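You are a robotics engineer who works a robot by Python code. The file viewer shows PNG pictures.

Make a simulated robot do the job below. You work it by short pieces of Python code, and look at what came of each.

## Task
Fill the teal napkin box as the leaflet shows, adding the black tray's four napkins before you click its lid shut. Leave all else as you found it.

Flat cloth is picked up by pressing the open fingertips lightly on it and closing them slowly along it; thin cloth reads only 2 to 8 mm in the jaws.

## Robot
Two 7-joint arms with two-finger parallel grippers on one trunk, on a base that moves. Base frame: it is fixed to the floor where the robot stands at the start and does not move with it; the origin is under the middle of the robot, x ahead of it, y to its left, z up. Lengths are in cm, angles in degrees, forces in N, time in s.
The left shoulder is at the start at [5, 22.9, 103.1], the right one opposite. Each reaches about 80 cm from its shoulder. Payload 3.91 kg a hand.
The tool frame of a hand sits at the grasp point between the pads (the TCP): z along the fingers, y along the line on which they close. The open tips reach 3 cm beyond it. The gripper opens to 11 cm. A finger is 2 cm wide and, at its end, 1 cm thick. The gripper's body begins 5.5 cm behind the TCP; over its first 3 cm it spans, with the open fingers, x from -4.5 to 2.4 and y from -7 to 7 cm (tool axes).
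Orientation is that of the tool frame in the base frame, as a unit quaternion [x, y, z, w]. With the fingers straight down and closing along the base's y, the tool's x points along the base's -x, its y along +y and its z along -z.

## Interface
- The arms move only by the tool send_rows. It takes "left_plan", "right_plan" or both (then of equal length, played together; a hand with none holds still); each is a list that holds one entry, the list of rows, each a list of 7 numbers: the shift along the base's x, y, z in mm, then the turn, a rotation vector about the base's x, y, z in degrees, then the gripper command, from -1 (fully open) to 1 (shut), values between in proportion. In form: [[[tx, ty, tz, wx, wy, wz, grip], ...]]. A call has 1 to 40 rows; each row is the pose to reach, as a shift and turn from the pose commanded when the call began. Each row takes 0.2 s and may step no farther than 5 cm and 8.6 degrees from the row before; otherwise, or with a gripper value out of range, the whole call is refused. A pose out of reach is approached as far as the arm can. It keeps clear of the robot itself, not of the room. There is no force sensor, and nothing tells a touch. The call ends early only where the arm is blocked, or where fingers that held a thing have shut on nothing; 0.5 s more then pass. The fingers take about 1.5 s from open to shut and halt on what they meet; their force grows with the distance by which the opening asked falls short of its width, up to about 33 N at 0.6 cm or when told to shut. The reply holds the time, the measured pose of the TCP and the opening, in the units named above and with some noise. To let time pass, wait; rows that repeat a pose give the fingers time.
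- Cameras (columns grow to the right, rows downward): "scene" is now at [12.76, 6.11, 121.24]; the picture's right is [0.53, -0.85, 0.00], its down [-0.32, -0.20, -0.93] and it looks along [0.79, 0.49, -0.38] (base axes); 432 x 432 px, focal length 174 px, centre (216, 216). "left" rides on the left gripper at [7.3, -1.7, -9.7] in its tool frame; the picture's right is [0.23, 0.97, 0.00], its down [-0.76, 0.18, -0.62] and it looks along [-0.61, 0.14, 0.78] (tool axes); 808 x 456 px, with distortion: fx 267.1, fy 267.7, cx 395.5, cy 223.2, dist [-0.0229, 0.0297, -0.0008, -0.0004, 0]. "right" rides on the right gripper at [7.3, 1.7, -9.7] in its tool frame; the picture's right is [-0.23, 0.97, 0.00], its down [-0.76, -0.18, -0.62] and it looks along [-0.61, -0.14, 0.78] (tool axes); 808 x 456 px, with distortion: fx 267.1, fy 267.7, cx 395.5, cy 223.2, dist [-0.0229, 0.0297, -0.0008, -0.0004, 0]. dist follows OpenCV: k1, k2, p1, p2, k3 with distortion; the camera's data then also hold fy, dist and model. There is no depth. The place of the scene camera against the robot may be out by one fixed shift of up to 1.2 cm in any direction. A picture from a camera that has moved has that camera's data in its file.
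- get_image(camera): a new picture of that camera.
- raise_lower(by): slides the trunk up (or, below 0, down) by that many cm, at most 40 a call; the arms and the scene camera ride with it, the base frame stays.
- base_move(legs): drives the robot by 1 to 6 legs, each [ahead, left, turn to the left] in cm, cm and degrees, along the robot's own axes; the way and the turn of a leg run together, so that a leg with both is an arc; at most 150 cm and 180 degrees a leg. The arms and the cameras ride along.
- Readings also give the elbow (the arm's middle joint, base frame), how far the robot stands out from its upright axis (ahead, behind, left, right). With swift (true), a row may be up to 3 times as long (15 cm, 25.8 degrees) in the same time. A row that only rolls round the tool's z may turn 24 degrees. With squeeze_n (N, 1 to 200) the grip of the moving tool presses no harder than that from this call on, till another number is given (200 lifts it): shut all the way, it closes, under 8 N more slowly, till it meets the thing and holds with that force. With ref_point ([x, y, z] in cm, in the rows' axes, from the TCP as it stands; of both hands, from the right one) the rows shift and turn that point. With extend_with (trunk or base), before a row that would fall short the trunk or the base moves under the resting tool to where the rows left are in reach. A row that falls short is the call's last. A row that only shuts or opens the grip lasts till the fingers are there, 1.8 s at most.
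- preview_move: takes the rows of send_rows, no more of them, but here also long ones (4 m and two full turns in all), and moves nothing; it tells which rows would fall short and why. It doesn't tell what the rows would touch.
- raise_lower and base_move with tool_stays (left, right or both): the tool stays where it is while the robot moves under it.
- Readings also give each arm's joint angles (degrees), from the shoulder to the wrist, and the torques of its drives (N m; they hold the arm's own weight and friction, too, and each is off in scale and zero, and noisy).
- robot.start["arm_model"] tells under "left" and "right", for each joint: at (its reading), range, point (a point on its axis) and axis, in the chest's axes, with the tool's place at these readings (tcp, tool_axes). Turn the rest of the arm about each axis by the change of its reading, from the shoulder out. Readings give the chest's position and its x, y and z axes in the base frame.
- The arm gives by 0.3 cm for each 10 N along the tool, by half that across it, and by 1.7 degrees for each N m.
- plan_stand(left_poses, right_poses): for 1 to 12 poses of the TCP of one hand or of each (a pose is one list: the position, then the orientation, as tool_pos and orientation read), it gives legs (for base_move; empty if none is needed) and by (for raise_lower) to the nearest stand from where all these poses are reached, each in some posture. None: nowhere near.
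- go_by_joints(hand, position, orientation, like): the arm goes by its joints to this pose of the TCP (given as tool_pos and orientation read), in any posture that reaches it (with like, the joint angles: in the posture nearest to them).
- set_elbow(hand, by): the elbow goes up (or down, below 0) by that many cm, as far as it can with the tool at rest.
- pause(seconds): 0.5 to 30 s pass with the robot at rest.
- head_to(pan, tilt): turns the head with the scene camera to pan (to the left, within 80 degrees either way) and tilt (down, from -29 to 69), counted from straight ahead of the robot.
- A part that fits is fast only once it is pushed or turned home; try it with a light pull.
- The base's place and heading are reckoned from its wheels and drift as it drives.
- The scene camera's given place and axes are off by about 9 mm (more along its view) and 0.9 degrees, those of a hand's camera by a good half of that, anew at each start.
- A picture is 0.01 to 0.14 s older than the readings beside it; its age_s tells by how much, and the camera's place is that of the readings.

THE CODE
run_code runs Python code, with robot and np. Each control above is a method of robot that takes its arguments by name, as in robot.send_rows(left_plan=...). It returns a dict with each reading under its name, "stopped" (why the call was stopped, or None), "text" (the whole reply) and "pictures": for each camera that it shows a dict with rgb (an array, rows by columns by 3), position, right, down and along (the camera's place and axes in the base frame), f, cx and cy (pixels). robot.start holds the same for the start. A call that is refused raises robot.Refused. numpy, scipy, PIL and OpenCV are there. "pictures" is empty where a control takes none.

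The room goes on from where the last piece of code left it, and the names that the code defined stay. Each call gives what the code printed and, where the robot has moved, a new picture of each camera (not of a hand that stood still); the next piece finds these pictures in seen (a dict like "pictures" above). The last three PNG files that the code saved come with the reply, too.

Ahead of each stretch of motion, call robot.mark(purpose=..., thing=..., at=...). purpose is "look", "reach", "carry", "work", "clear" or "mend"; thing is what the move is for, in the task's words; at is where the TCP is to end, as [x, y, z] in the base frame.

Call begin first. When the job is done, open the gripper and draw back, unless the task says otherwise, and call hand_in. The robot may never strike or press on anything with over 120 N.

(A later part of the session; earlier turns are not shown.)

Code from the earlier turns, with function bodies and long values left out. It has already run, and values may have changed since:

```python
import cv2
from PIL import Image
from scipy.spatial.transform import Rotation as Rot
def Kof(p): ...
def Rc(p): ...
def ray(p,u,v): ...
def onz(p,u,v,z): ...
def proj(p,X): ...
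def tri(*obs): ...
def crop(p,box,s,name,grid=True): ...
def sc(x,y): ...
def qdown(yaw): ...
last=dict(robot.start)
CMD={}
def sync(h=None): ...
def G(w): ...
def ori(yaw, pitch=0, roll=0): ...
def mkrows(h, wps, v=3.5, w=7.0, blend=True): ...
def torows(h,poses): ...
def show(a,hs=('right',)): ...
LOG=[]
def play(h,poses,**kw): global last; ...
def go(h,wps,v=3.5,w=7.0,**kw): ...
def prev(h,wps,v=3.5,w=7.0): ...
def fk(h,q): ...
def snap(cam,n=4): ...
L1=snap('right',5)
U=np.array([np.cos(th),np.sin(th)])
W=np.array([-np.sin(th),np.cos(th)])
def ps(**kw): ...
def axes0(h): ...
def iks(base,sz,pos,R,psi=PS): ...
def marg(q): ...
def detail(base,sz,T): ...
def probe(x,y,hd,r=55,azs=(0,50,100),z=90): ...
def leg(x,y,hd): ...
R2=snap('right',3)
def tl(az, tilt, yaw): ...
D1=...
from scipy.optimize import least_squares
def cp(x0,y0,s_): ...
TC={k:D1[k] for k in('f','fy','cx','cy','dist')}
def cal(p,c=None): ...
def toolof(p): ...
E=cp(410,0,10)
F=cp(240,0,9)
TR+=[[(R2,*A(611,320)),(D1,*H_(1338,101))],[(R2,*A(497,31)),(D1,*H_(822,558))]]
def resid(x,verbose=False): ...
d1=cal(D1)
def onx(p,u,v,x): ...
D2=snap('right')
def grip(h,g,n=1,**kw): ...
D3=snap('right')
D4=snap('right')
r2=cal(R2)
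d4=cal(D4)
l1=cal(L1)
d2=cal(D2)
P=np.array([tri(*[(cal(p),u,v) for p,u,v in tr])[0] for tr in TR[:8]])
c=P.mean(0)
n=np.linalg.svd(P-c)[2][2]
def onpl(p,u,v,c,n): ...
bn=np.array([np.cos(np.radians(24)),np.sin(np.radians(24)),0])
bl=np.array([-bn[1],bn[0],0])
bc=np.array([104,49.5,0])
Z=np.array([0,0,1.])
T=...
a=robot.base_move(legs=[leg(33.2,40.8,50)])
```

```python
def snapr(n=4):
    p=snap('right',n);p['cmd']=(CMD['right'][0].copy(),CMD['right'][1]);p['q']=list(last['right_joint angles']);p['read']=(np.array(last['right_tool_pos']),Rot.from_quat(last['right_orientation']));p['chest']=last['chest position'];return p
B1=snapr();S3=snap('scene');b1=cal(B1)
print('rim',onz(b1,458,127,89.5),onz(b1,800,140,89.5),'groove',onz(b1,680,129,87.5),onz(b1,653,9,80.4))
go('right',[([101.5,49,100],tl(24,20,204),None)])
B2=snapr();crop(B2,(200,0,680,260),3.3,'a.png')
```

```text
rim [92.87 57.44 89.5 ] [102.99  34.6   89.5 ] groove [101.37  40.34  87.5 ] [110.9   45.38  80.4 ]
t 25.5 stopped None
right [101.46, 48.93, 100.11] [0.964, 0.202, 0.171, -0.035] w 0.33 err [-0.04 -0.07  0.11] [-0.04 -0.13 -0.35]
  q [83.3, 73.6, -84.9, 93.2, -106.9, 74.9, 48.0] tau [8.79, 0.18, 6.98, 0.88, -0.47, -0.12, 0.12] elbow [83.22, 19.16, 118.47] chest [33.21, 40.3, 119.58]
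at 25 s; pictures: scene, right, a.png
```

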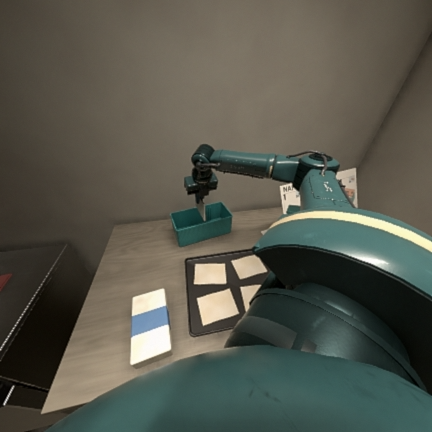

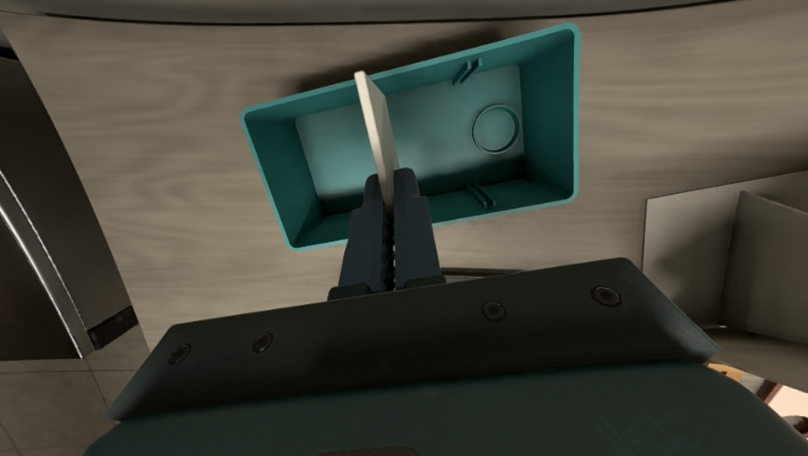

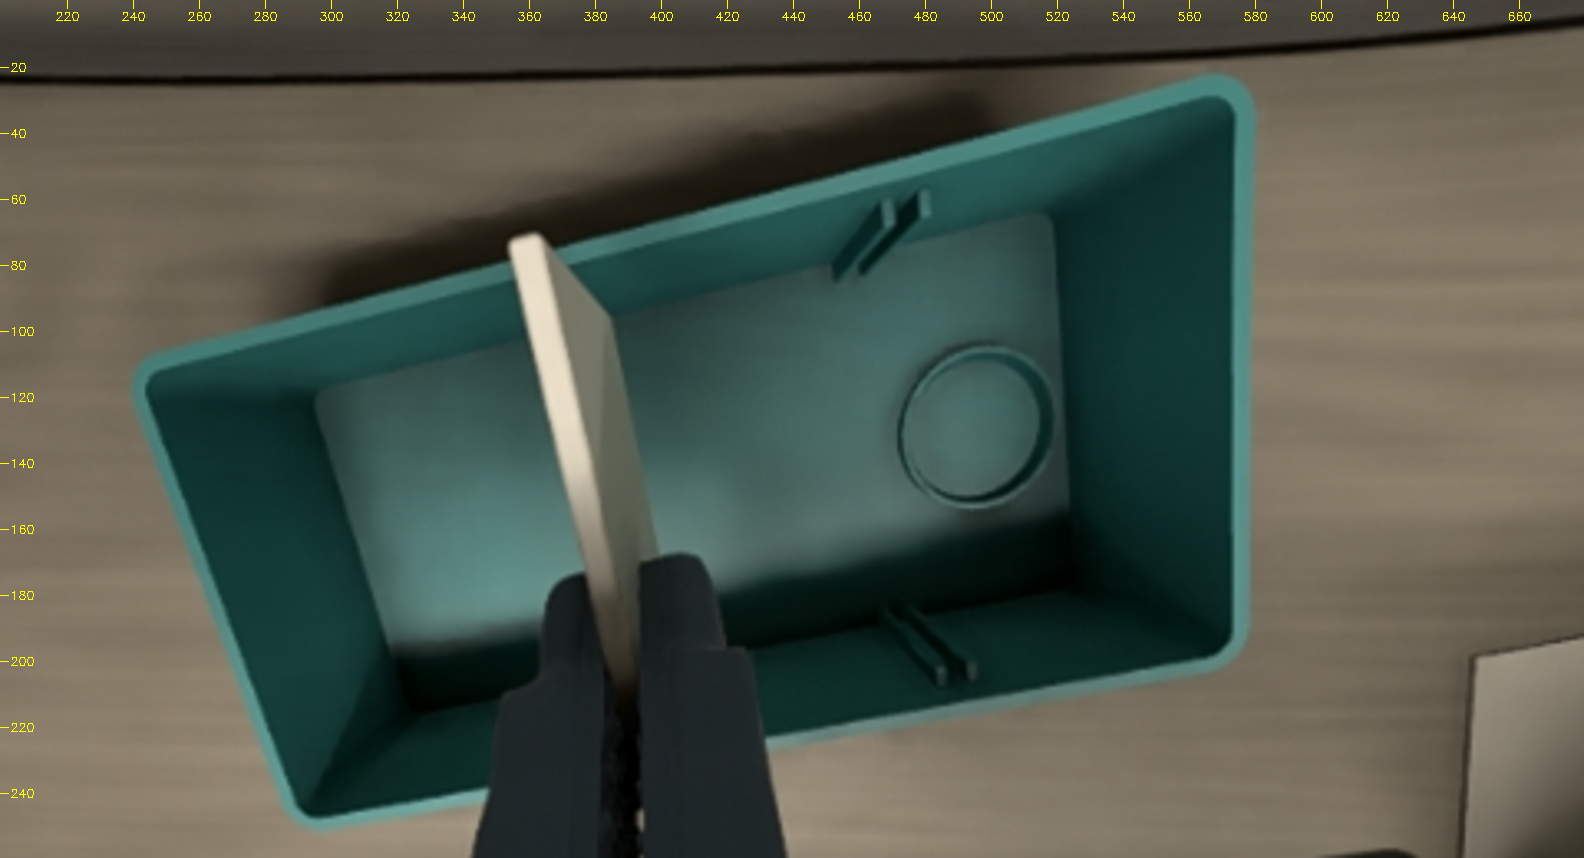

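```python
def gam(p,g=.6): return (255*(p['rgb']/255.)**g).astype(np.uint8)
def multi(items,name):
    ims=[]
    for p,box,s_ in items:
        crop(p,box,s_,'/tmp/t.bmp');ims.append(np.array(Image.open('/tmp/t.bmp')))
    Hh=max(i.shape[0] for i in ims);Image.fromarray(np.hstack([np.pad(i,((0,Hh-i.shape[0]),(0,0),(0,0))) for i in ims])).save(name)
multi([(gam(B2),(445,42,495,92),16),(gam(B2,.5),(458,172,508,222),16)],'a.png')
multi([(gam(B1,.5),(655,105,705,155),16),(gam(B2,.8),(345,60,395,110),16)],'b.png')
crop(gam(B1),(430,0,808,160),4,'c.png')
```

```text
at 25 s; pictures: a.png, b.png, c.png
```

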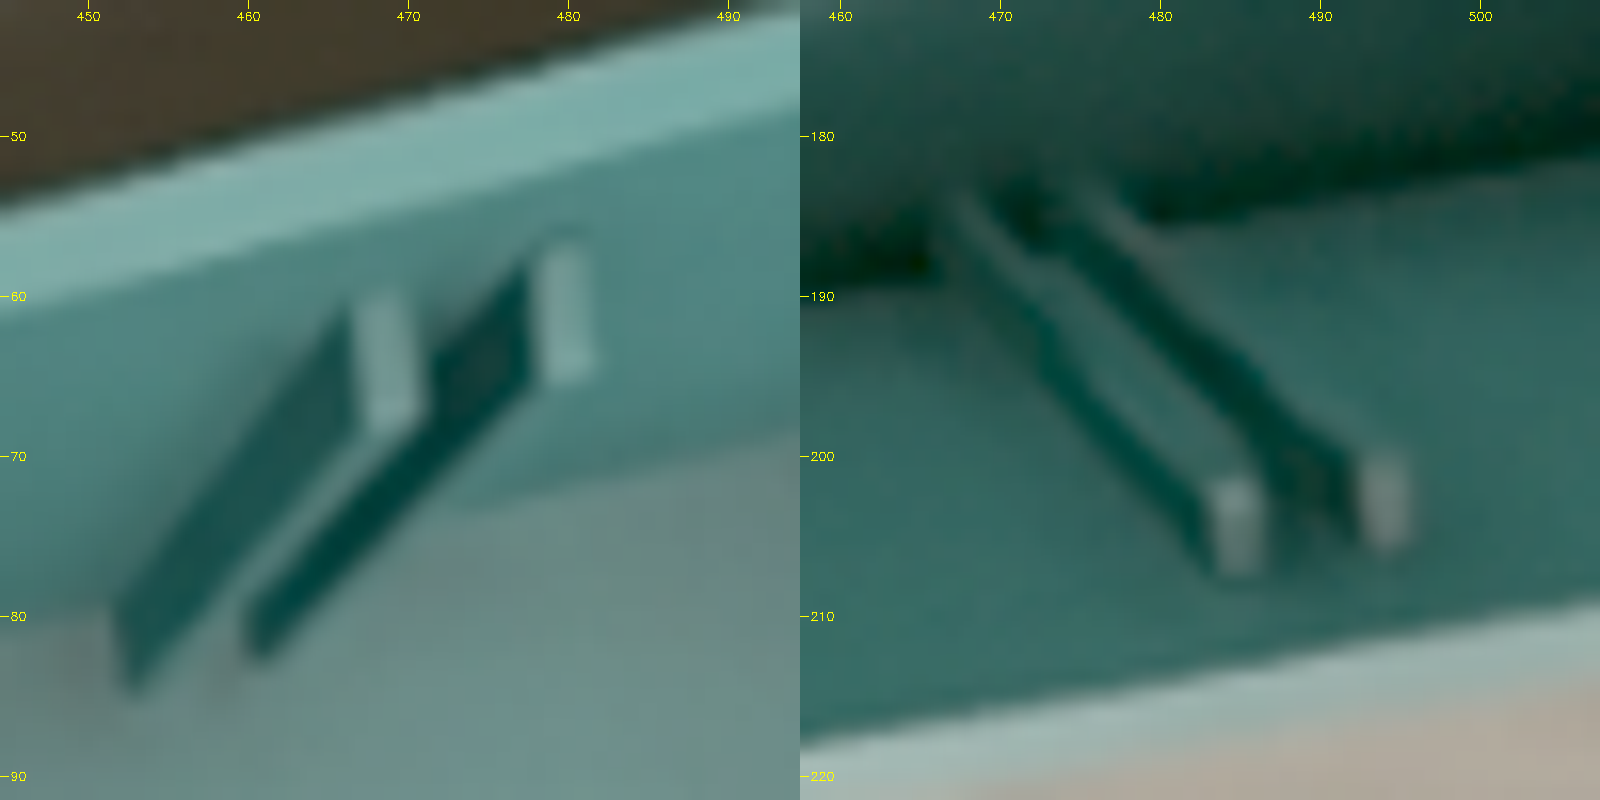

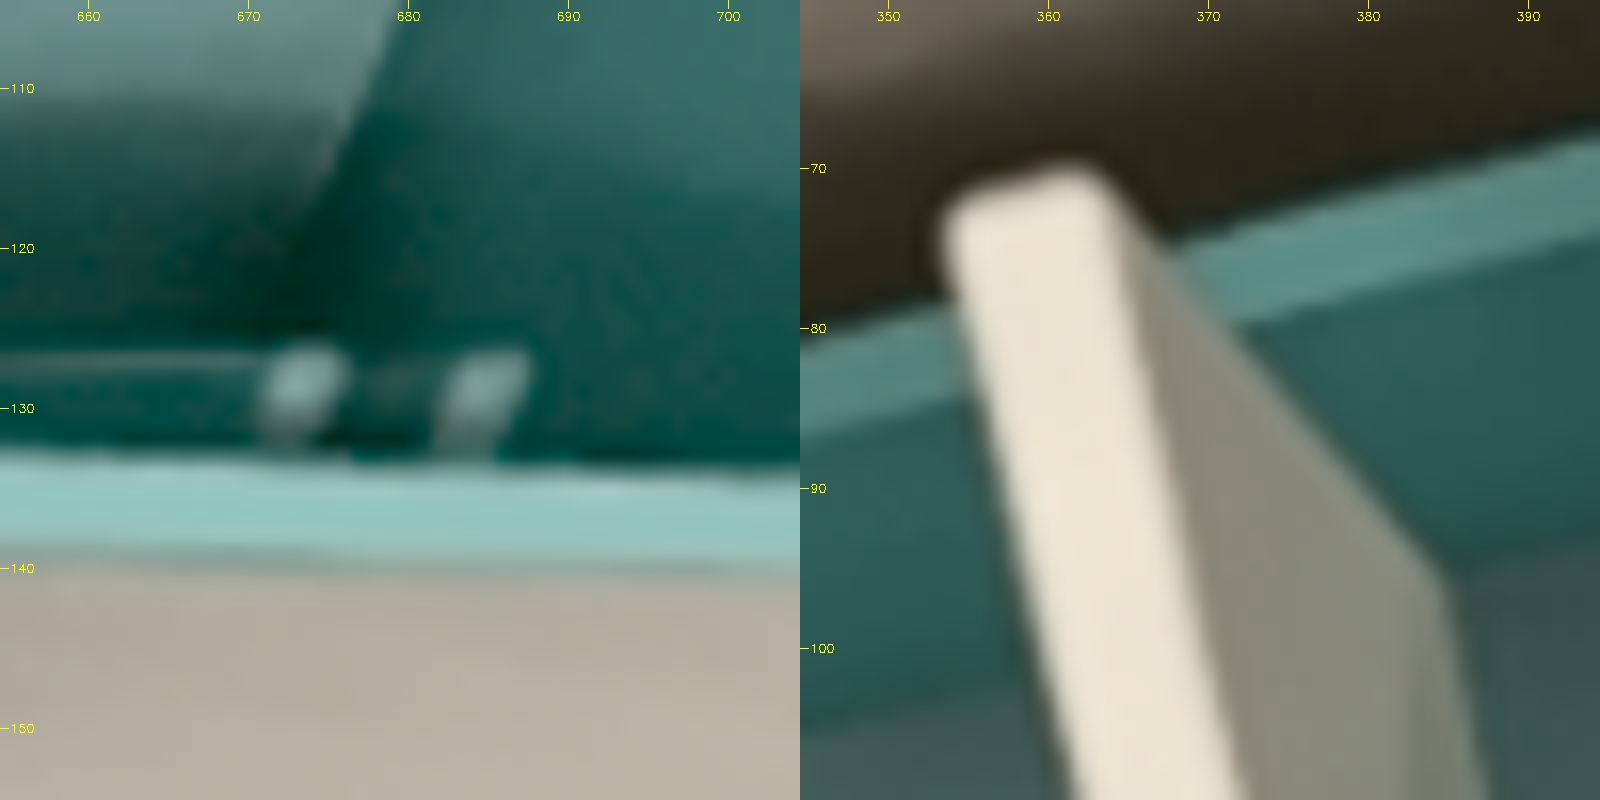

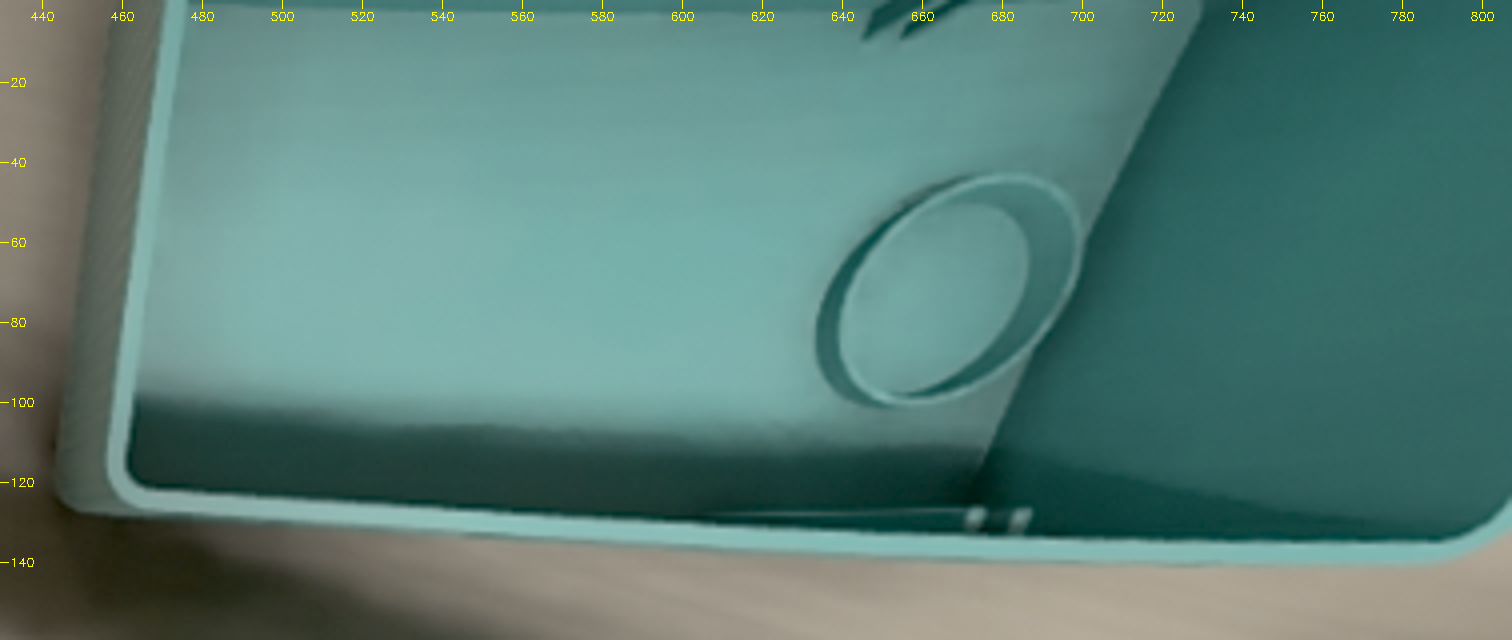

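```python
from scipy.ndimage import map_coordinates,gaussian_filter
def edgepts(p,A3,B3,n=30,rad=3,sign=0,chan=None,minG=2,mask=None):
    # sample the projected segment, search along the normal (left of travel in picture = +); returns pixel points
    img=p['rgb'].astype(float);ch=(img@np.array(chan if chan is not None else [.3,.59,.11]))
    t=np.linspace(0,1,n)[:,None];X=np.array(A3)*(1-t)+np.array(B3)*t
    uv=proj(p,X);d=np.gradient(uv,axis=0);d/=np.linalg.norm(d,axis=1)[:,None];nn=np.c_[d[:,1],-d[:,0]]
    ss=np.arange(-rad,rad+.01,.1);out=[]
    for c,m,dd in zip(uv,nn,d):
        if not(4<c[0]<img.shape[1]-5 and 4<c[1]<img.shape[0]-5):continue
        if mask is not None and mask(c):continue
        pr=np.mean([map_coordinates(ch,[(c[1]+k*dd[1]+ss*m[1]),(c[0]+k*dd[0]+ss*m[0])],order=1) for k in(-1.5,-.5,.5,1.5)],0)
        g=np.gradient(gaussian_filter(pr,5,mode='nearest'))*10;g=abs(g) if sign==0 else g*sign;i=g.argmax()
        if g[i]>minG and 3<i<len(ss)-4: out.append(c+ss[i]*m)
    return np.array(out).reshape(-1,2)
def rays(p,uv):
    x=cv2.undistortPointsIter(np.array(uv,float).reshape(-1,1,2),Kof(p),np.array(p.get('dist',[0]*5),float),None,None,(3,50,1e-9))[:,0]
    r_=np.c_[x,np.ones(len(x))]@Rc(p).T;return r_/np.linalg.norm(r_,axis=1)[:,None]
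def ray(p,u,v): return np.array(p['position'],float),rays(p,[[u,v]])[0]
def lres(p,uv,A3,B3):
    if len(uv)==0: return np.zeros(0)
    o=np.array(p['position']);n=np.cross(A3-o,B3-o);n/=np.linalg.norm(n);return rays(p,uv)@n*p['f']
def frame(cx,cy,hd):
    n=np.array([np.cos(np.radians(hd)),np.sin(np.radians(hd)),0]);l_=np.array([-n[1],n[0],0]);c=np.array([cx,cy,0.])
    return lambda a,b,z:c+a*n+b*l_+z*Z
def boxsegs(x):
    f=frame(*x[:3]);z,hw,hl,t=x[3:7];S=[]
    for w_,l_,sg in((hw,hl,-1),(hw-t,hl-t,1)):
        k=1.5
        S+=[(f(w_,hl-k,z),f(w_,-hl+k,z),sg),(f(hw-k,-l_,z),f(-hw+k,-l_,z),sg),(f(-w_,-hl+k,z),f(-w_,hl-k,z),sg),(f(-hw+k,l_,z),f(hw-k,l_,z),sg)]
    return S
def fmask(c): return (c[1]>325-(c[0]-170)*.148-6 and 100<c[0]<730) or (325<c[0]<450 and c[1]>158) or (345<c[0]<405 and c[1]>60)
b1=cal(B1);b2=cal(B2)
K=cp(200,0,3.3)
print([onz(b2,*K(*uv),89.5) for uv in[(124,362),(1257,62),(1248,667),(297,836)]])
print('corner',tri((b2,*K(297,836)),(b1,455.6,126.3)))
rb=cp(458-50,172,16);rb1=cp(655,105,16);rf=cp(445,42,16)
print('near ribs',tri((b2,*rb(1233,476)),(b1,*rb1(316,345))),tri((b2,*rb(1383,450)),(b1,*rb1(500,347))))
print('far rib foot',tri((b2,*rf(126,703)),(b1,645,10)))
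```

```text
[array([104.31,  62.86,  89.5 ]), array([114.45,  39.72,  89.5 ]), array([102.91,  34.74,  89.5 ]), array([92.82, 57.82, 89.5 ])]
corner (array([92.85, 57.72, 89.64]), [0.07, 0.07])
near ribs (array([101.08,  41.54,  88.26]), [0.06, 0.06]) (array([101.4 ,  40.82,  88.31]), [0.06, 0.06])
far rib foot (array([110.71,  45.95,  80.27]), [0.06, 0.06])
at 25 s; pictures: none, as the robot has not moved
```

```python
BX=np.array([103.62,48.78,23.5,89.6,6.28,12.6,.4])
def boxobs(p,x,mask=fmask,rad=2.5):
    O=[]
    for i,(A3,B3,sg) in enumerate(boxsegs(x)):
        O.append(edgepts(p,A3,B3,30,rad,sign=(-1 if i<4 else 1),chan=([-1,1,0] if i<4 else None),mask=mask,minG=3))
    return O
def pert(p,d):
    q=dict(p);q['position']=np.array(p['position'])+d[:3];R=Rot.from_rotvec(np.radians(d[3:])).as_matrix()@Rc(p);q['right'],q['down'],q['along']=R.T;return q
def fitbox(views,x0,fixdims=False,masks=None,sp=.07,sr=.12):
    x=np.r_[x0,np.zeros(6*len(views))]
    for it in range(3):
        O=[boxobs(pert(p,x[7+6*j:13+6*j]),x[:7],masks[j] if masks else fmask,3 if it==0 else 2) for j,p in enumerate(views)]
        def rs(x):
            o=[(x[3:7]-x0[3:7])/(.003 if fixdims else 1)]
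            for j,p in enumerate(views):
                d=x[7+6*j:13+6*j];o+=[d[:3]/sp,d[3:]/sr];q=pert(p,d)
                o+=[lres(q,uv,A3,B3)/1.5 for uv,(A3,B3,_) in zip(O[j],boxsegs(x))]
            return np.concatenate(o)
        x=least_squares(rs,x,loss='soft_l1').x
    for j,p in enumerate(views):
        q=pert(p,x[7+6*j:13+6*j]);print(x[7+6*j:13+6*j],[(len(uv),round(float(np.mean(lres(q,uv,A3,B3))),2)) if len(uv) else 0 for uv,(A3,B3,_) in zip(O[j],boxsegs(x))])
    return x[:7],[pert(p,x[7+6*j:13+6*j]) for j,p in enumerate(views)]
BX,(b1f,b2f)=fitbox([b1,b2],BX);print(BX)
def inbox(X,x=None):
    x=BX if x is None else x
    return Rot.from_euler('z',-x[2],degrees=True).apply(np.array(X)-[x[0],x[1],0])
print('near ribs',inbox(tri((b2f,*rb(1233,476)),(b1f,*rb1(316,345)))[0]),inbox(tri((b2f,*rb(1383,450)),(b1f,*rb1(500,347)))[0]))
zr=88.25
for nm,uv in dict(n1=rb(1235,526),n2=rb(1385,502),n1w=rb(1238,578),f1=rf(385,360),f2=rf(563,313),f1w=rf(376,290),f2w=rf(559,243),f1t=rf(395,432)).items(): print(nm,inbox(onz(b2f,*uv,zr)))
print('ring',inbox(tri((b2f,*K(976,427)),(b1f,669,71.5))[0]))
tc=cal(TC)
def ony(p,u,v,y):
    o,r_=ray(p,u,v);return o+r_*(y-o[1])/r_[1]
dv=cp(345-50,60,16)
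# divider in tool frame from the grasp
tp,tR=toolof(D2);X=tri((cal(D1),*F(1238,1028)),(cal(D2),365.8,68.8),(cal(R2),*E(466,334)));print(X)
for zt in(88.1,88.2):
    Xt=onz(cal(D3),*dv(1020,180),zt);tp,tR=toolof(D3);Xb=Xt-[0,0,zt-80.0]
    print(Xt,tR.inv().apply(Xt-tp),tR.inv().apply(Xb-tp),proj(tc,tR.inv().apply(Xb-tp)*[1,0,1]+[0,.19,0]),dv(1448,585))
```

```text
[ 0.03  0.04 -0.    0.04 -0.03  0.02] [0, 0, (30, -0.25), (22, 0.04), 0, 0, (30, 0.2), (22, 0.0)]
[-0.03 -0.04  0.   -0.06  0.05  0.02] [(24, 0.04), (30, 0.08), (15, 0.12), (30, 0.06), (24, -0.03), (30, -0.08), (15, -0.01), (30, -0.09)]
[103.6   48.78  23.76  89.64   6.25  12.6    0.38]
near ribs [-5.22 -5.61 88.28] [-5.21 -6.39 88.33]
n1 [-5.52 -5.6  88.25]
n2 [-5.54 -6.41 88.25]
n1w [-5.82 -5.58 88.25]
f1 [ 5.55 -5.62 88.25]
f2 [ 5.56 -6.44 88.25]
f1w [ 5.85 -5.61 88.25]
f2w [ 5.85 -6.45 88.25]
f1t [ 5.25 -5.62 88.25]
ring [ 0.2  -9.09 81.12]
(array([85.1 ,  4.54, 88.24]), [0.09, 0.11, 0.03])
[84.99  4.84 88.1 ] [ 5.72 -0.04  2.27] [ 2.95 -0.05  9.88] [[385.21  95.91]] (385.0, 96.0625)
[84.97  4.82 88.2 ] [ 5.74 -0.02  2.17] [ 2.93 -0.03  9.87] [[385.28  96.27]] (385.0, 96.0625)
at 25 s; pictures: none, as the robot has not moved
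```

```python
def toolc(p):
    R=Rot.from_matrix(Rc(p)@Rc(tc).T);return np.array(p['position'])-R.apply(tc['position']),R
def offs(p):
    tp,tR=toolc(p);return tp-p['cmd'][0],np.degrees((tR*p['cmd'][1].inv()).as_rotvec())
print(offs(b1f),offs(b2f))
fb=frame(*BX[:3])
robot.mark(purpose="carry",thing="divider",at=fb(-.376,-6.05,88.6).tolist())
go('right',[(fb(-.376,-6.05,98.6)+[.03,.05,-.05],tl(23.9,20,203.9),None)],v=2.5)
B3=snapr();b3=cal(B3)
crop(gam(B3),(330,50,460,240),6,'a.png')
```

```text
(array([-0.05,  0.  ,  0.11]), array([ 0.17, -0.2 , -0.16])) (array([-0.01, -0.09,  0.02]), array([ 0.06, -0.31, -0.24]))
t 26.6 stopped None
right [105.69, 43.09, 98.61] [0.963, 0.202, 0.172, -0.036] w 0.33 err [-0.03 -0.05  0.06] [ 0.09 -0.23 -0.21]
  q [80.3, 78.9, -84.3, 86.6, -103.5, 69.6, 36.6] tau [8.38, 1.22, 7.24, 0.83, -0.42, -0.04, 0.16] elbow [82.13, 15.91, 118.63] chest [33.21, 40.29, 119.58]
at 27 s; pictures: scene, right, a.png
```

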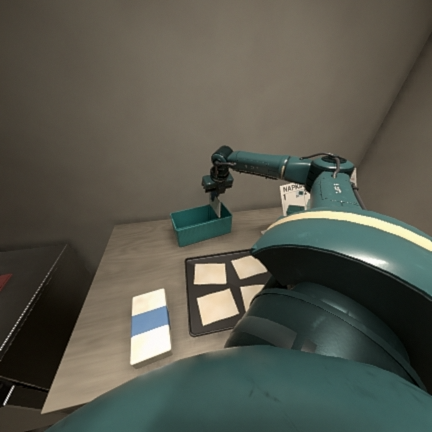

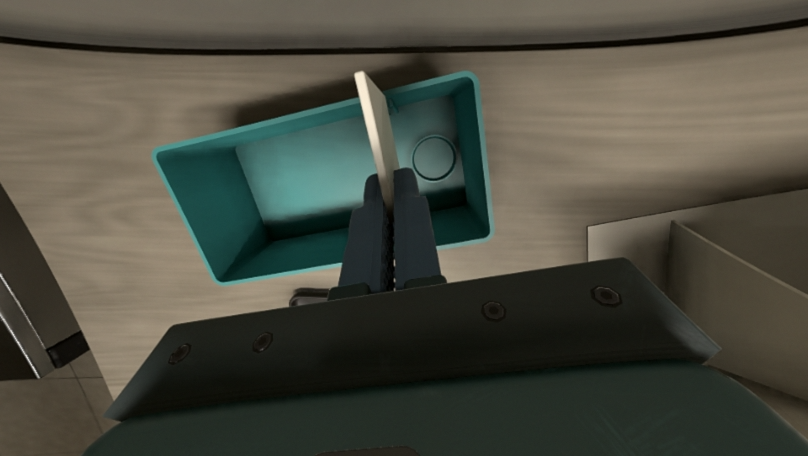

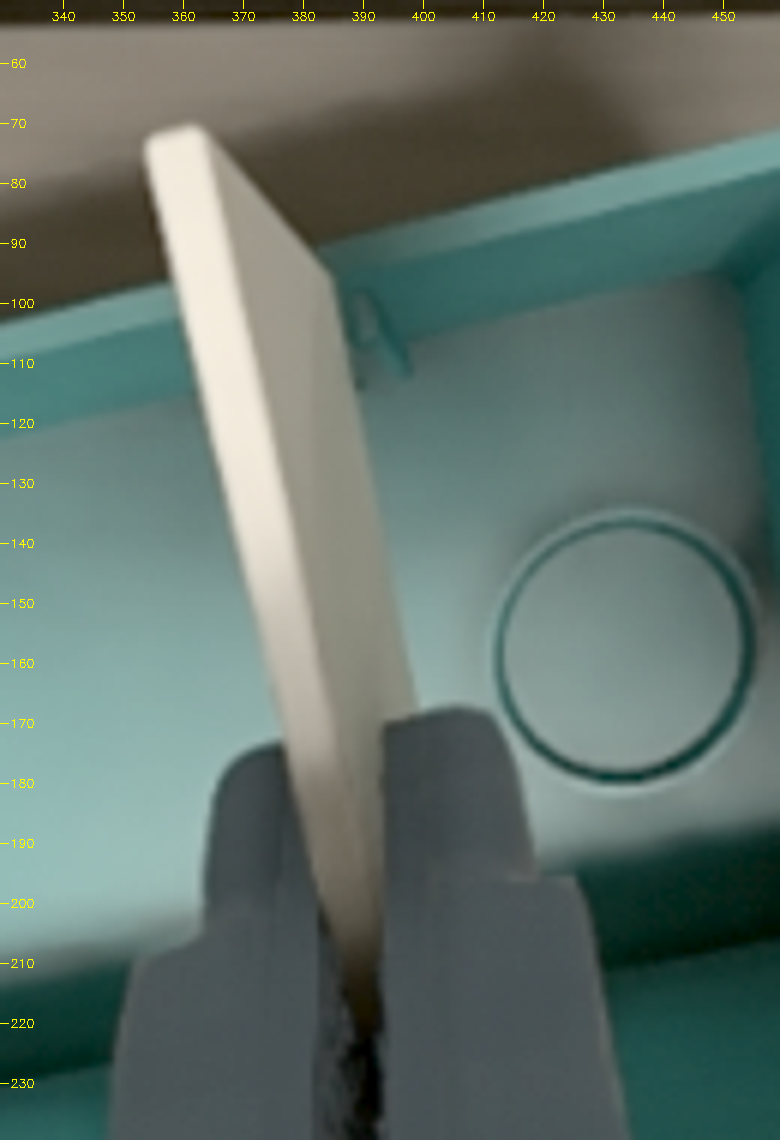

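```python
BX,(b1f,b2f,b3f)=fitbox([b1,b2,b3],BX);print(BX,offs(b3f))
print('rib',inbox(onz(b3f,390.3,102,88.28)))
# divider: far top corner (a,b,z), rotations, thickness, height in box frame
def divsegs(x):
    R=Rot.from_euler('xyz',x[3:6],degrees=True);f=frame(*BX[:3]);P=lambda a,b,z:f(*(x[:3]+R.apply([a,b,z])));t,h=x[6]/2,x[7]
    return [(P(-.3,t,0),P(-3.8,t,0)),(P(-.3,-t,0),P(-3.8,-t,0)),(P(-.3,-t,-h),P(-5.2,-t,-h)),(P(0,-t,-.5),P(0,-t,-h+.8)),(P(0,t*.3,0),P(0,-t*.3,0))],P
tp,tR=toolc(b3f);c0=inbox(tp+tR.apply([5.74,-.02,2.17]));x0=np.r_[c0,0,0,0,.36,8.2];print(x0)
O=[edgepts(b3f,A3,B3_,n,2.5) for (A3,B3_),n in zip(divsegs(x0)[0],(30,30,30,12,3))]
def rs(x): return np.concatenate([(x-x0)/[.2,.2,.08,.4,.5,1,.05,.15]]+[lres(b3f,uv,A3,B3_)/.7 for uv,(A3,B3_) in zip(O,divsegs(x)[0])])
x=least_squares(rs,x0,loss='soft_l1').x;print(x,[np.round(lres(b3f,uv,A3,B3_).mean(),2) for uv,(A3,B3_) in zip(O,divsegs(x)[0])])
P=divsegs(x)[1];print('far bottom',inbox(P(0,0,-x[7])),'near bottom',inbox(P(-11.52,0,-x[7])))
print('tool rot vs ideal',np.degrees((tl(BX[2],20,BX[2]+180).inv()*tR).as_rotvec()))
for D in(D2,D3): print(np.degrees((tl(11.2,20,191.2).inv()*toolof(D)[1]).as_rotvec()))
```

```text
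[ 0.04  0.03 -0.    0.03 -0.05  0.  ] [0, 0, (30, -0.27), (22, -0.0), 0, 0, (30, 0.21), (22, 0.02)]
[-0.07 -0.    0.09 -0.01  0.12 -0.01] [(24, -0.01), (30, 0.08), (15, 0.08), (30, 0.1), (24, -0.02), (30, -0.03), (15, -0.0), (30, -0.0)]
[ 0.01 -0.02 -0.09 -0.1  -0.02  0.06] [(25, 0.03), (30, 0.04), (16, 0.06), (30, -0.04), (24, -0.0), (30, -0.08), (16, 0.0), (30, -0.09)]
[103.53  48.84  23.69  89.87   6.21  12.53   0.37] (array([-0.13, -0.04,  0.05]), array([ 0.07, -0.23, -0.28]))
rib [ 5.56 -6.42 88.28]
[ 5.71 -6.08 98.55  0.    0.    0.    0.36  8.2 ]
[ 5.69 -6.07 98.55  0.   -0.47 -0.16  0.37  8.18] [np.float64(-0.04), np.float64(0.01), np.float64(0.02), np.float64(-0.02), np.float64(0.03)]
far bottom [ 5.76 -6.07 90.37] near bottom [-5.76 -6.03 90.28]
tool rot vs ideal [-0.05  0.24  0.06]
[-0.16  0.04 -0.02]
[-0.06  0.05 -0.07]
at 27 s; pictures: none, as the robot has not moved
```

```python
bn=np.array([np.cos(np.radians(BX[2])),np.sin(np.radians(BX[2])),0]);bl=np.array([-bn[1],bn[0],0])
DIVX=x.copy()
def divcheck(name='a.png'):
    p=snapr();_,(pf,)=fitbox([cal(p)],BX,True,sp=.001,sr=.001)
    tp,tR=toolc(pf);print('box',_[:3],'far bottom',inbox(tp+tR.apply([2.96,-.03,9.86]),_),'TCP',inbox(tp,_))
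    multi([(gam(B3),(335,50,435,200),7),(gam(p),(335,50,435,200),7)],name);return p
p=CMD['right'][0]+.04*bl+.03*bn
go('right',[(p-.3*Z,tl(23.9,19.78,203.95),None),(p-1.2*Z,None,None)],v=.5)
B4=divcheck()
```

```text
t 27.9 stopped None
right [105.66, 43.18, 97.42] [0.964, 0.203, 0.168, -0.036] w 0.33 err [-0.07 -0.01  0.07] [ 0.08  0.03 -0.15]
  q [79.0, 78.3, -84.7, 85.7, -103.4, 68.1, 36.6] tau [8.35, 1.87, 7.08, 1.01, -0.33, -0.12, 0.06] elbow [82.16, 16.27, 117.97] chest [33.21, 40.3, 119.58]
[-0.  0.  0.  0.  0.  0.] [(25, 0.11), (30, 0.12), (17, 0.18), (30, 0.16), (25, 0.05), (30, 0.01), (17, 0.09), (30, 0.09)]
box [103.41  48.83  23.69] far bottom [ 5.83 -5.94 89.1 ] TCP [-0.29 -5.98 97.38]
at 28 s; pictures: scene, right, a.png
```

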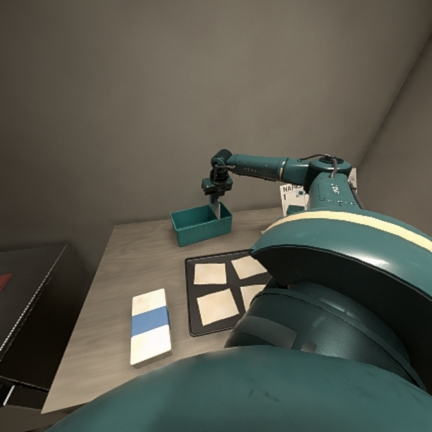

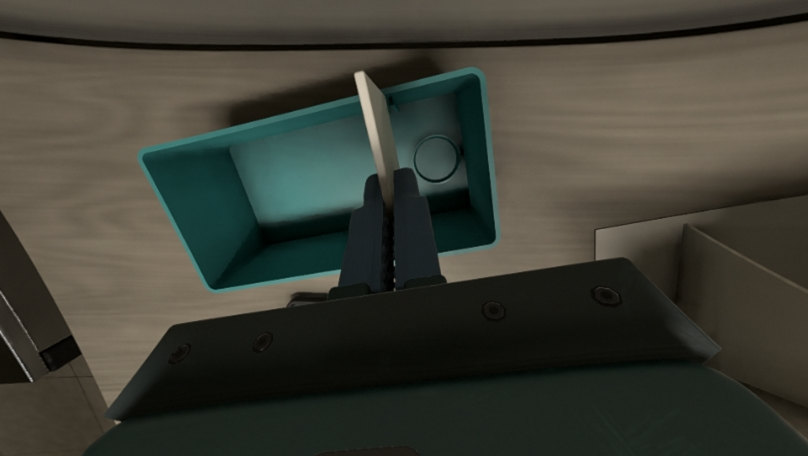

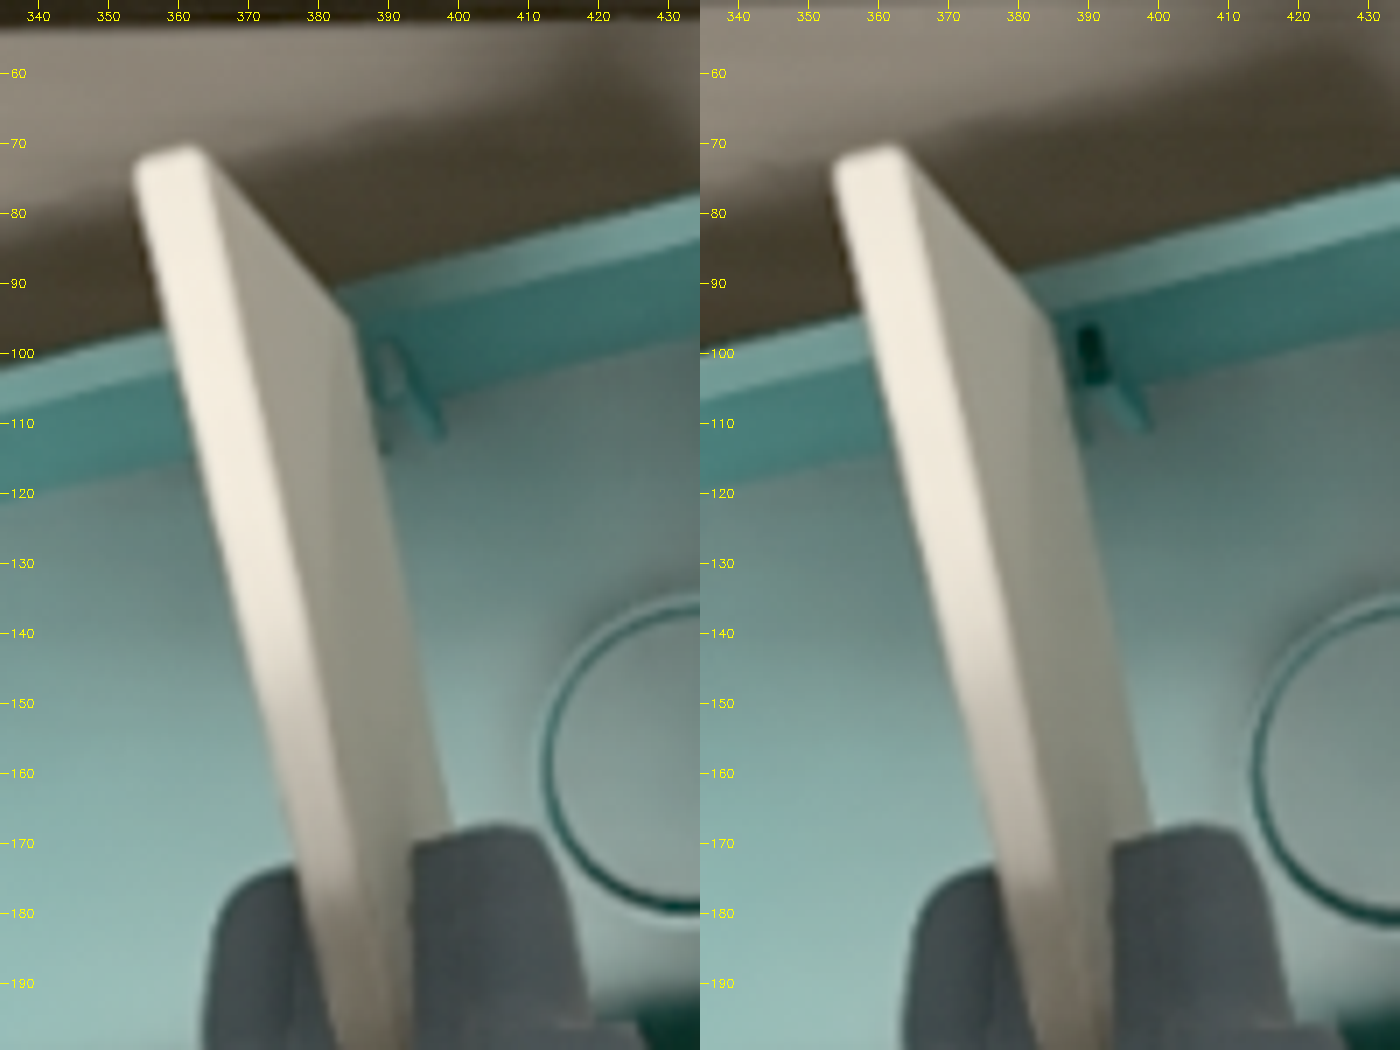

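```python
p=CMD['right'][0]-.05*bl-.06*bn
go('right',[(p-.3*Z,None,None),(p-1.6*Z,None,None)],v=.5)
B5=divcheck()
```

```text
t 29.3 stopped None
right [105.78, 43.2, 95.78] [0.964, 0.203, 0.168, -0.036] w 0.33 err [0.08 0.08 0.03] [ 0.08  0.03 -0.15]
  q [77.2, 78.0, -85.4, 85.3, -103.7, 65.7, 37.0] tau [7.8, 2.49, 7.08, 1.11, -0.4, -0.22, 0.14] elbow [82.1, 16.8, 117.78] chest [33.21, 40.3, 119.58]
[-0.  0. -0. -0. -0.  0.] [(25, -0.08), (30, -0.14), (18, -0.12), (30, -0.38), (25, -0.11), (30, -0.24), (18, -0.21), (30, -0.47)]
box [103.57  48.86  23.66] far bottom [ 5.83 -6.05 87.58] TCP [-0.3  -6.09 95.85]
at 29 s; pictures: scene, right, a.png
```

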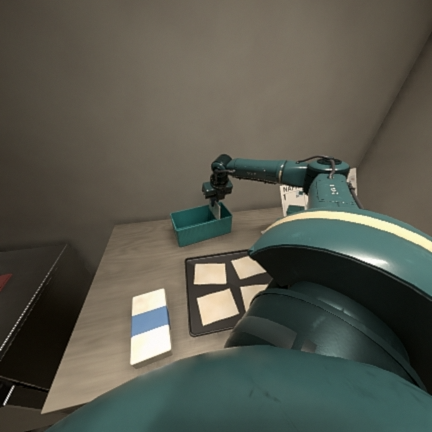

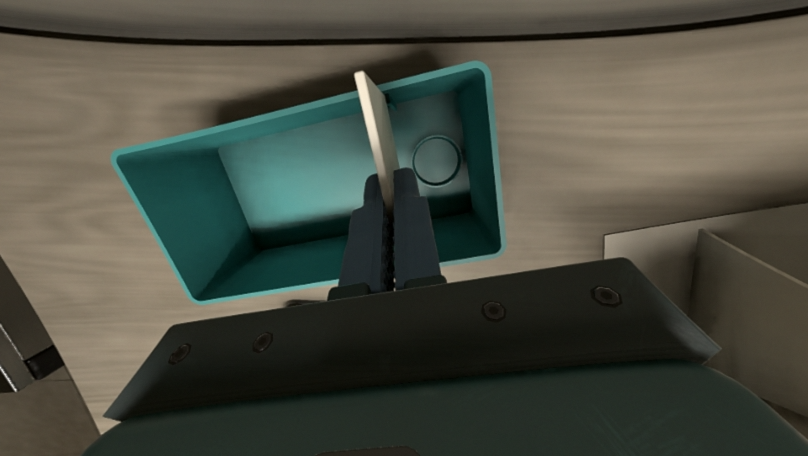

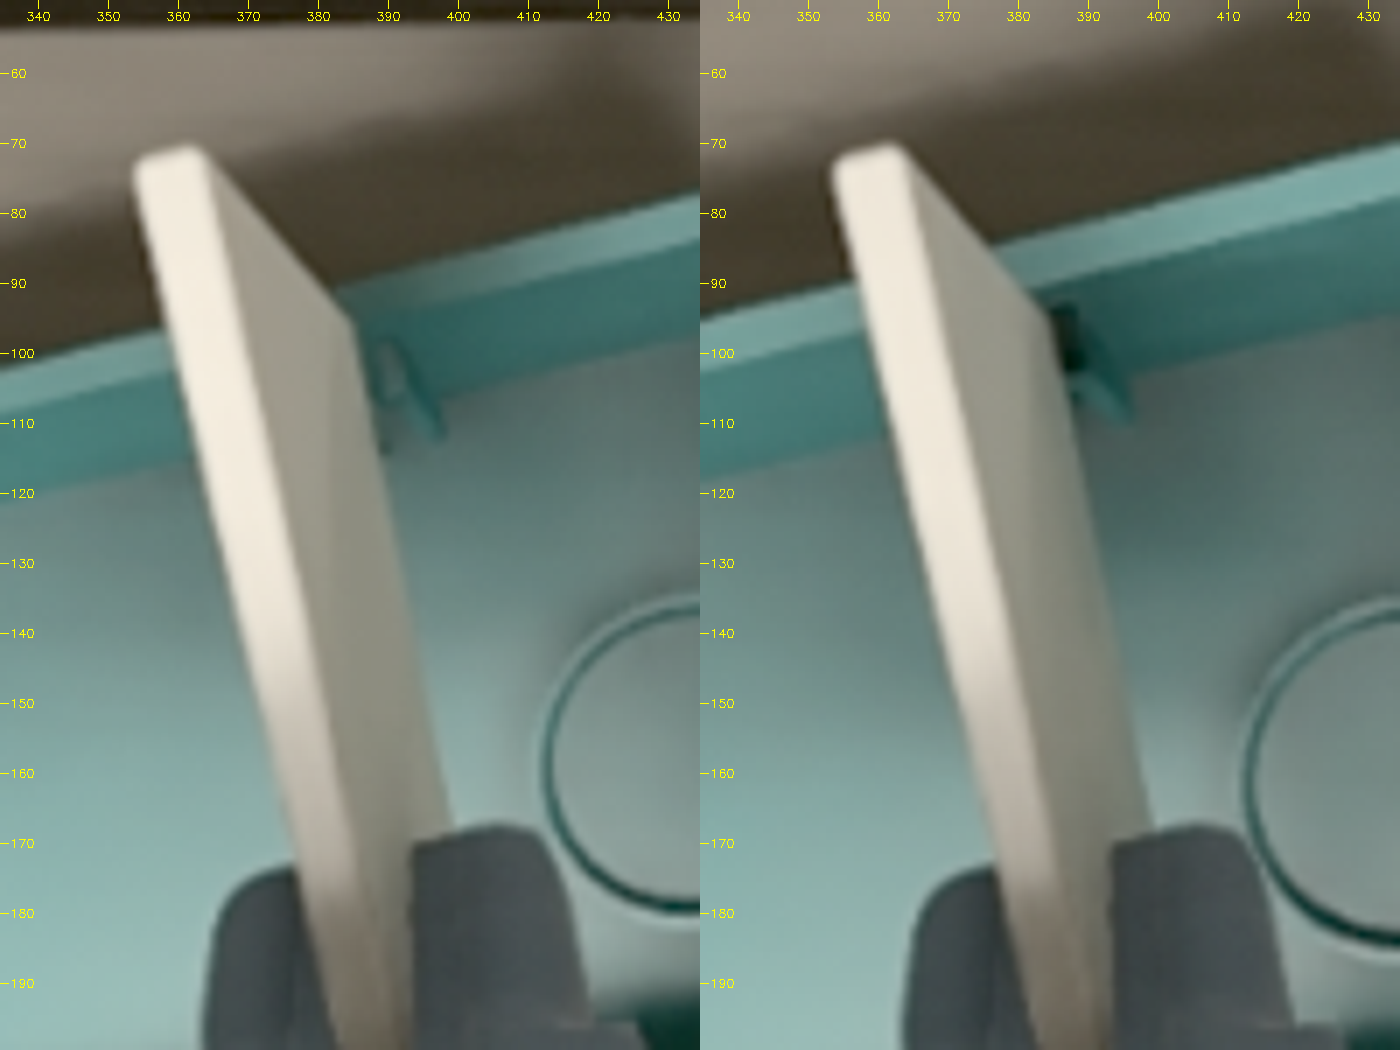

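```python
p=CMD['right'][0]-.04*bn+.02*bl
go('right',[(p-6.4*Z,None,None),(p-7.25*Z,None,None)],v=1.0)
B6=divcheck()
```

```text
t 31.5 stopped None
right [105.75, 43.11, 88.54] [0.964, 0.203, 0.169, -0.037] w 0.33 err [ 0.1  -0.01  0.04] [ 0.21 -0.06 -0.14]
  q [72.6, 74.7, -92.4, 80.9, -104.6, 54.2, 39.1] tau [8.05, 2.82, 6.6, 0.55, -0.32, -0.16, 0.1] elbow [82.53, 18.15, 116.73] chest [33.21, 40.3, 119.57]
[ 0. -0. -0. -0. -0.  0.] [(24, 0.07), (24, 0.11), 0, (13, -0.45), (25, -0.03), (24, -0.18), 0, (5, -0.53)]
box [103.46  48.66  23.64] far bottom [ 5.84 -5.96 80.35] TCP [-0.29 -6.01 88.61]
at 32 s; pictures: scene, right, a.png
```

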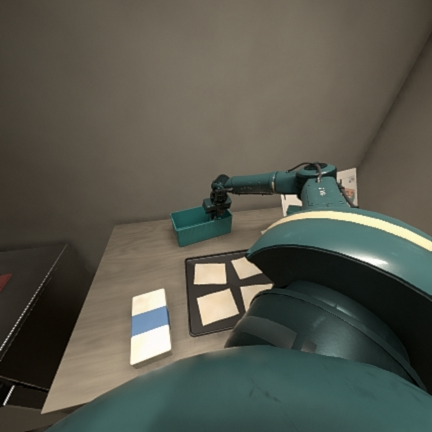

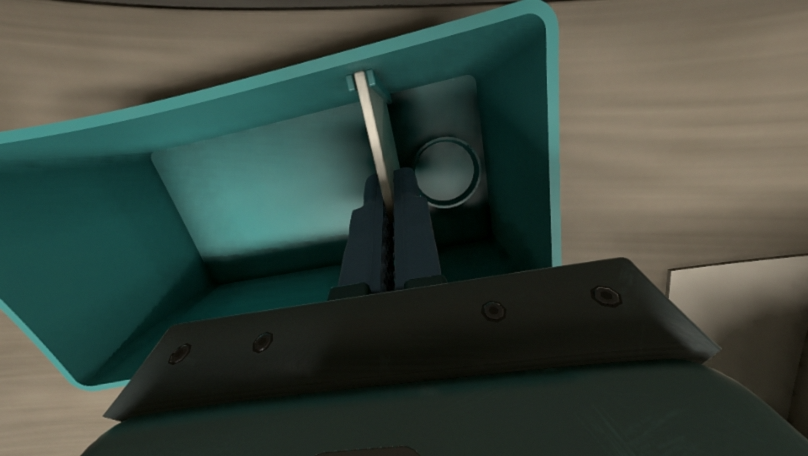

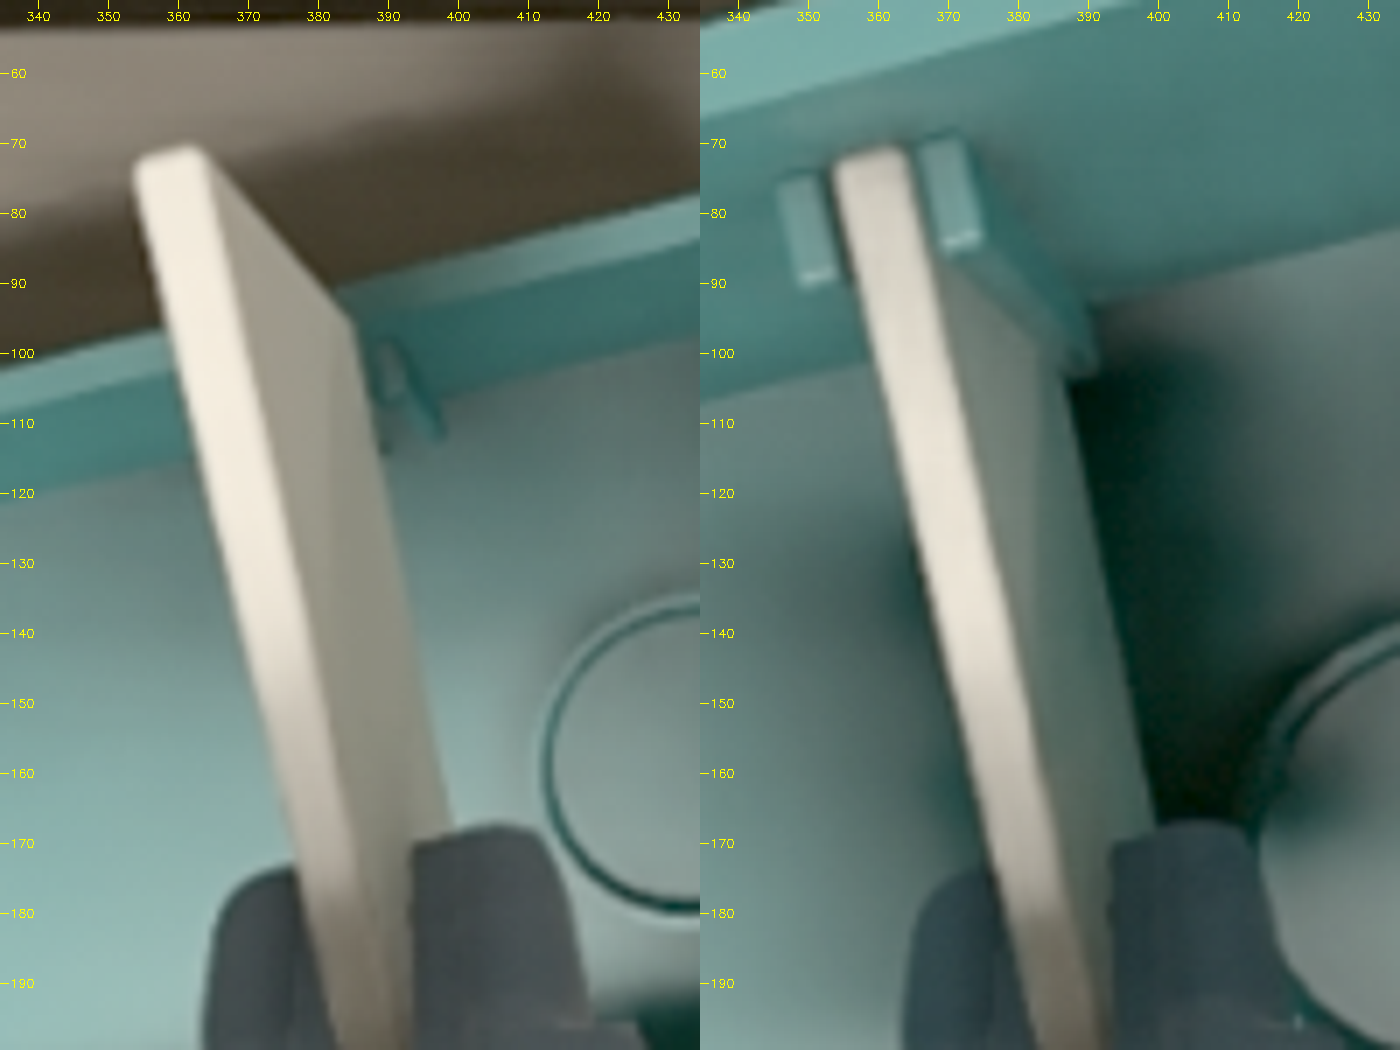

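```python
def jac(q):
    p0,R0_,_=fk('right',q);J=np.zeros((6,7))
    for i in range(7):
        qq=np.array(q,float);qq[i]+=.01;p,R,_=fk('right',qq);J[:3,i]=(p-p0)/100/np.radians(.01);J[3:,i]=Rot.from_matrix(R@R0_.T).as_rotvec()/np.radians(.01)
    return J
def dforce(a,b):
    J=jac(b['right_joint angles']);dt=np.array(b['right_joint torques'])-a['right_joint torques'];w_=np.array([1,1,1,2,5,5,5.])
    Fx=-np.linalg.lstsq(J[:3].T*w_[:,None],dt*w_,rcond=None)[0];return np.array(b['chest axes']).T@Fx
robot.mark(purpose="work",thing="divider",at=(CMD['right'][0]-.5*Z).tolist())
ref=LOG[-1]
go('right',[(CMD['right'][0]-.5*Z,None,None)],v=.3)
print(dforce(ref,LOG[-1]));B7=divcheck()
```

```text
t 32.5 stopped None
right [105.85, 43.29, 88.08] [0.964, 0.203, 0.169, -0.037] w 0.33 err [0.2  0.17 0.08] [ 0.21 -0.06 -0.14]
  q [72.1, 74.4, -92.6, 80.5, -104.8, 53.5, 39.3] tau [7.84, 3.03, 6.01, 1.15, -0.19, 0.09, 0.07] elbow [82.62, 18.2, 116.85] chest [33.19, 40.3, 119.58]
[ 2.08  0.79 -0.69]
[-0.  0. -0. -0. -0. -0.] [(22, 0.1), (23, 0.14), (1, -0.43), (10, -0.32), (24, -0.08), (23, -0.19), (1, -0.59), (7, -0.4)]
box [103.52  48.82  23.7 ] far bottom [ 5.89 -5.97 79.86] TCP [-0.25 -6.03 88.12]
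at 33 s; pictures: scene, right, a.png
```

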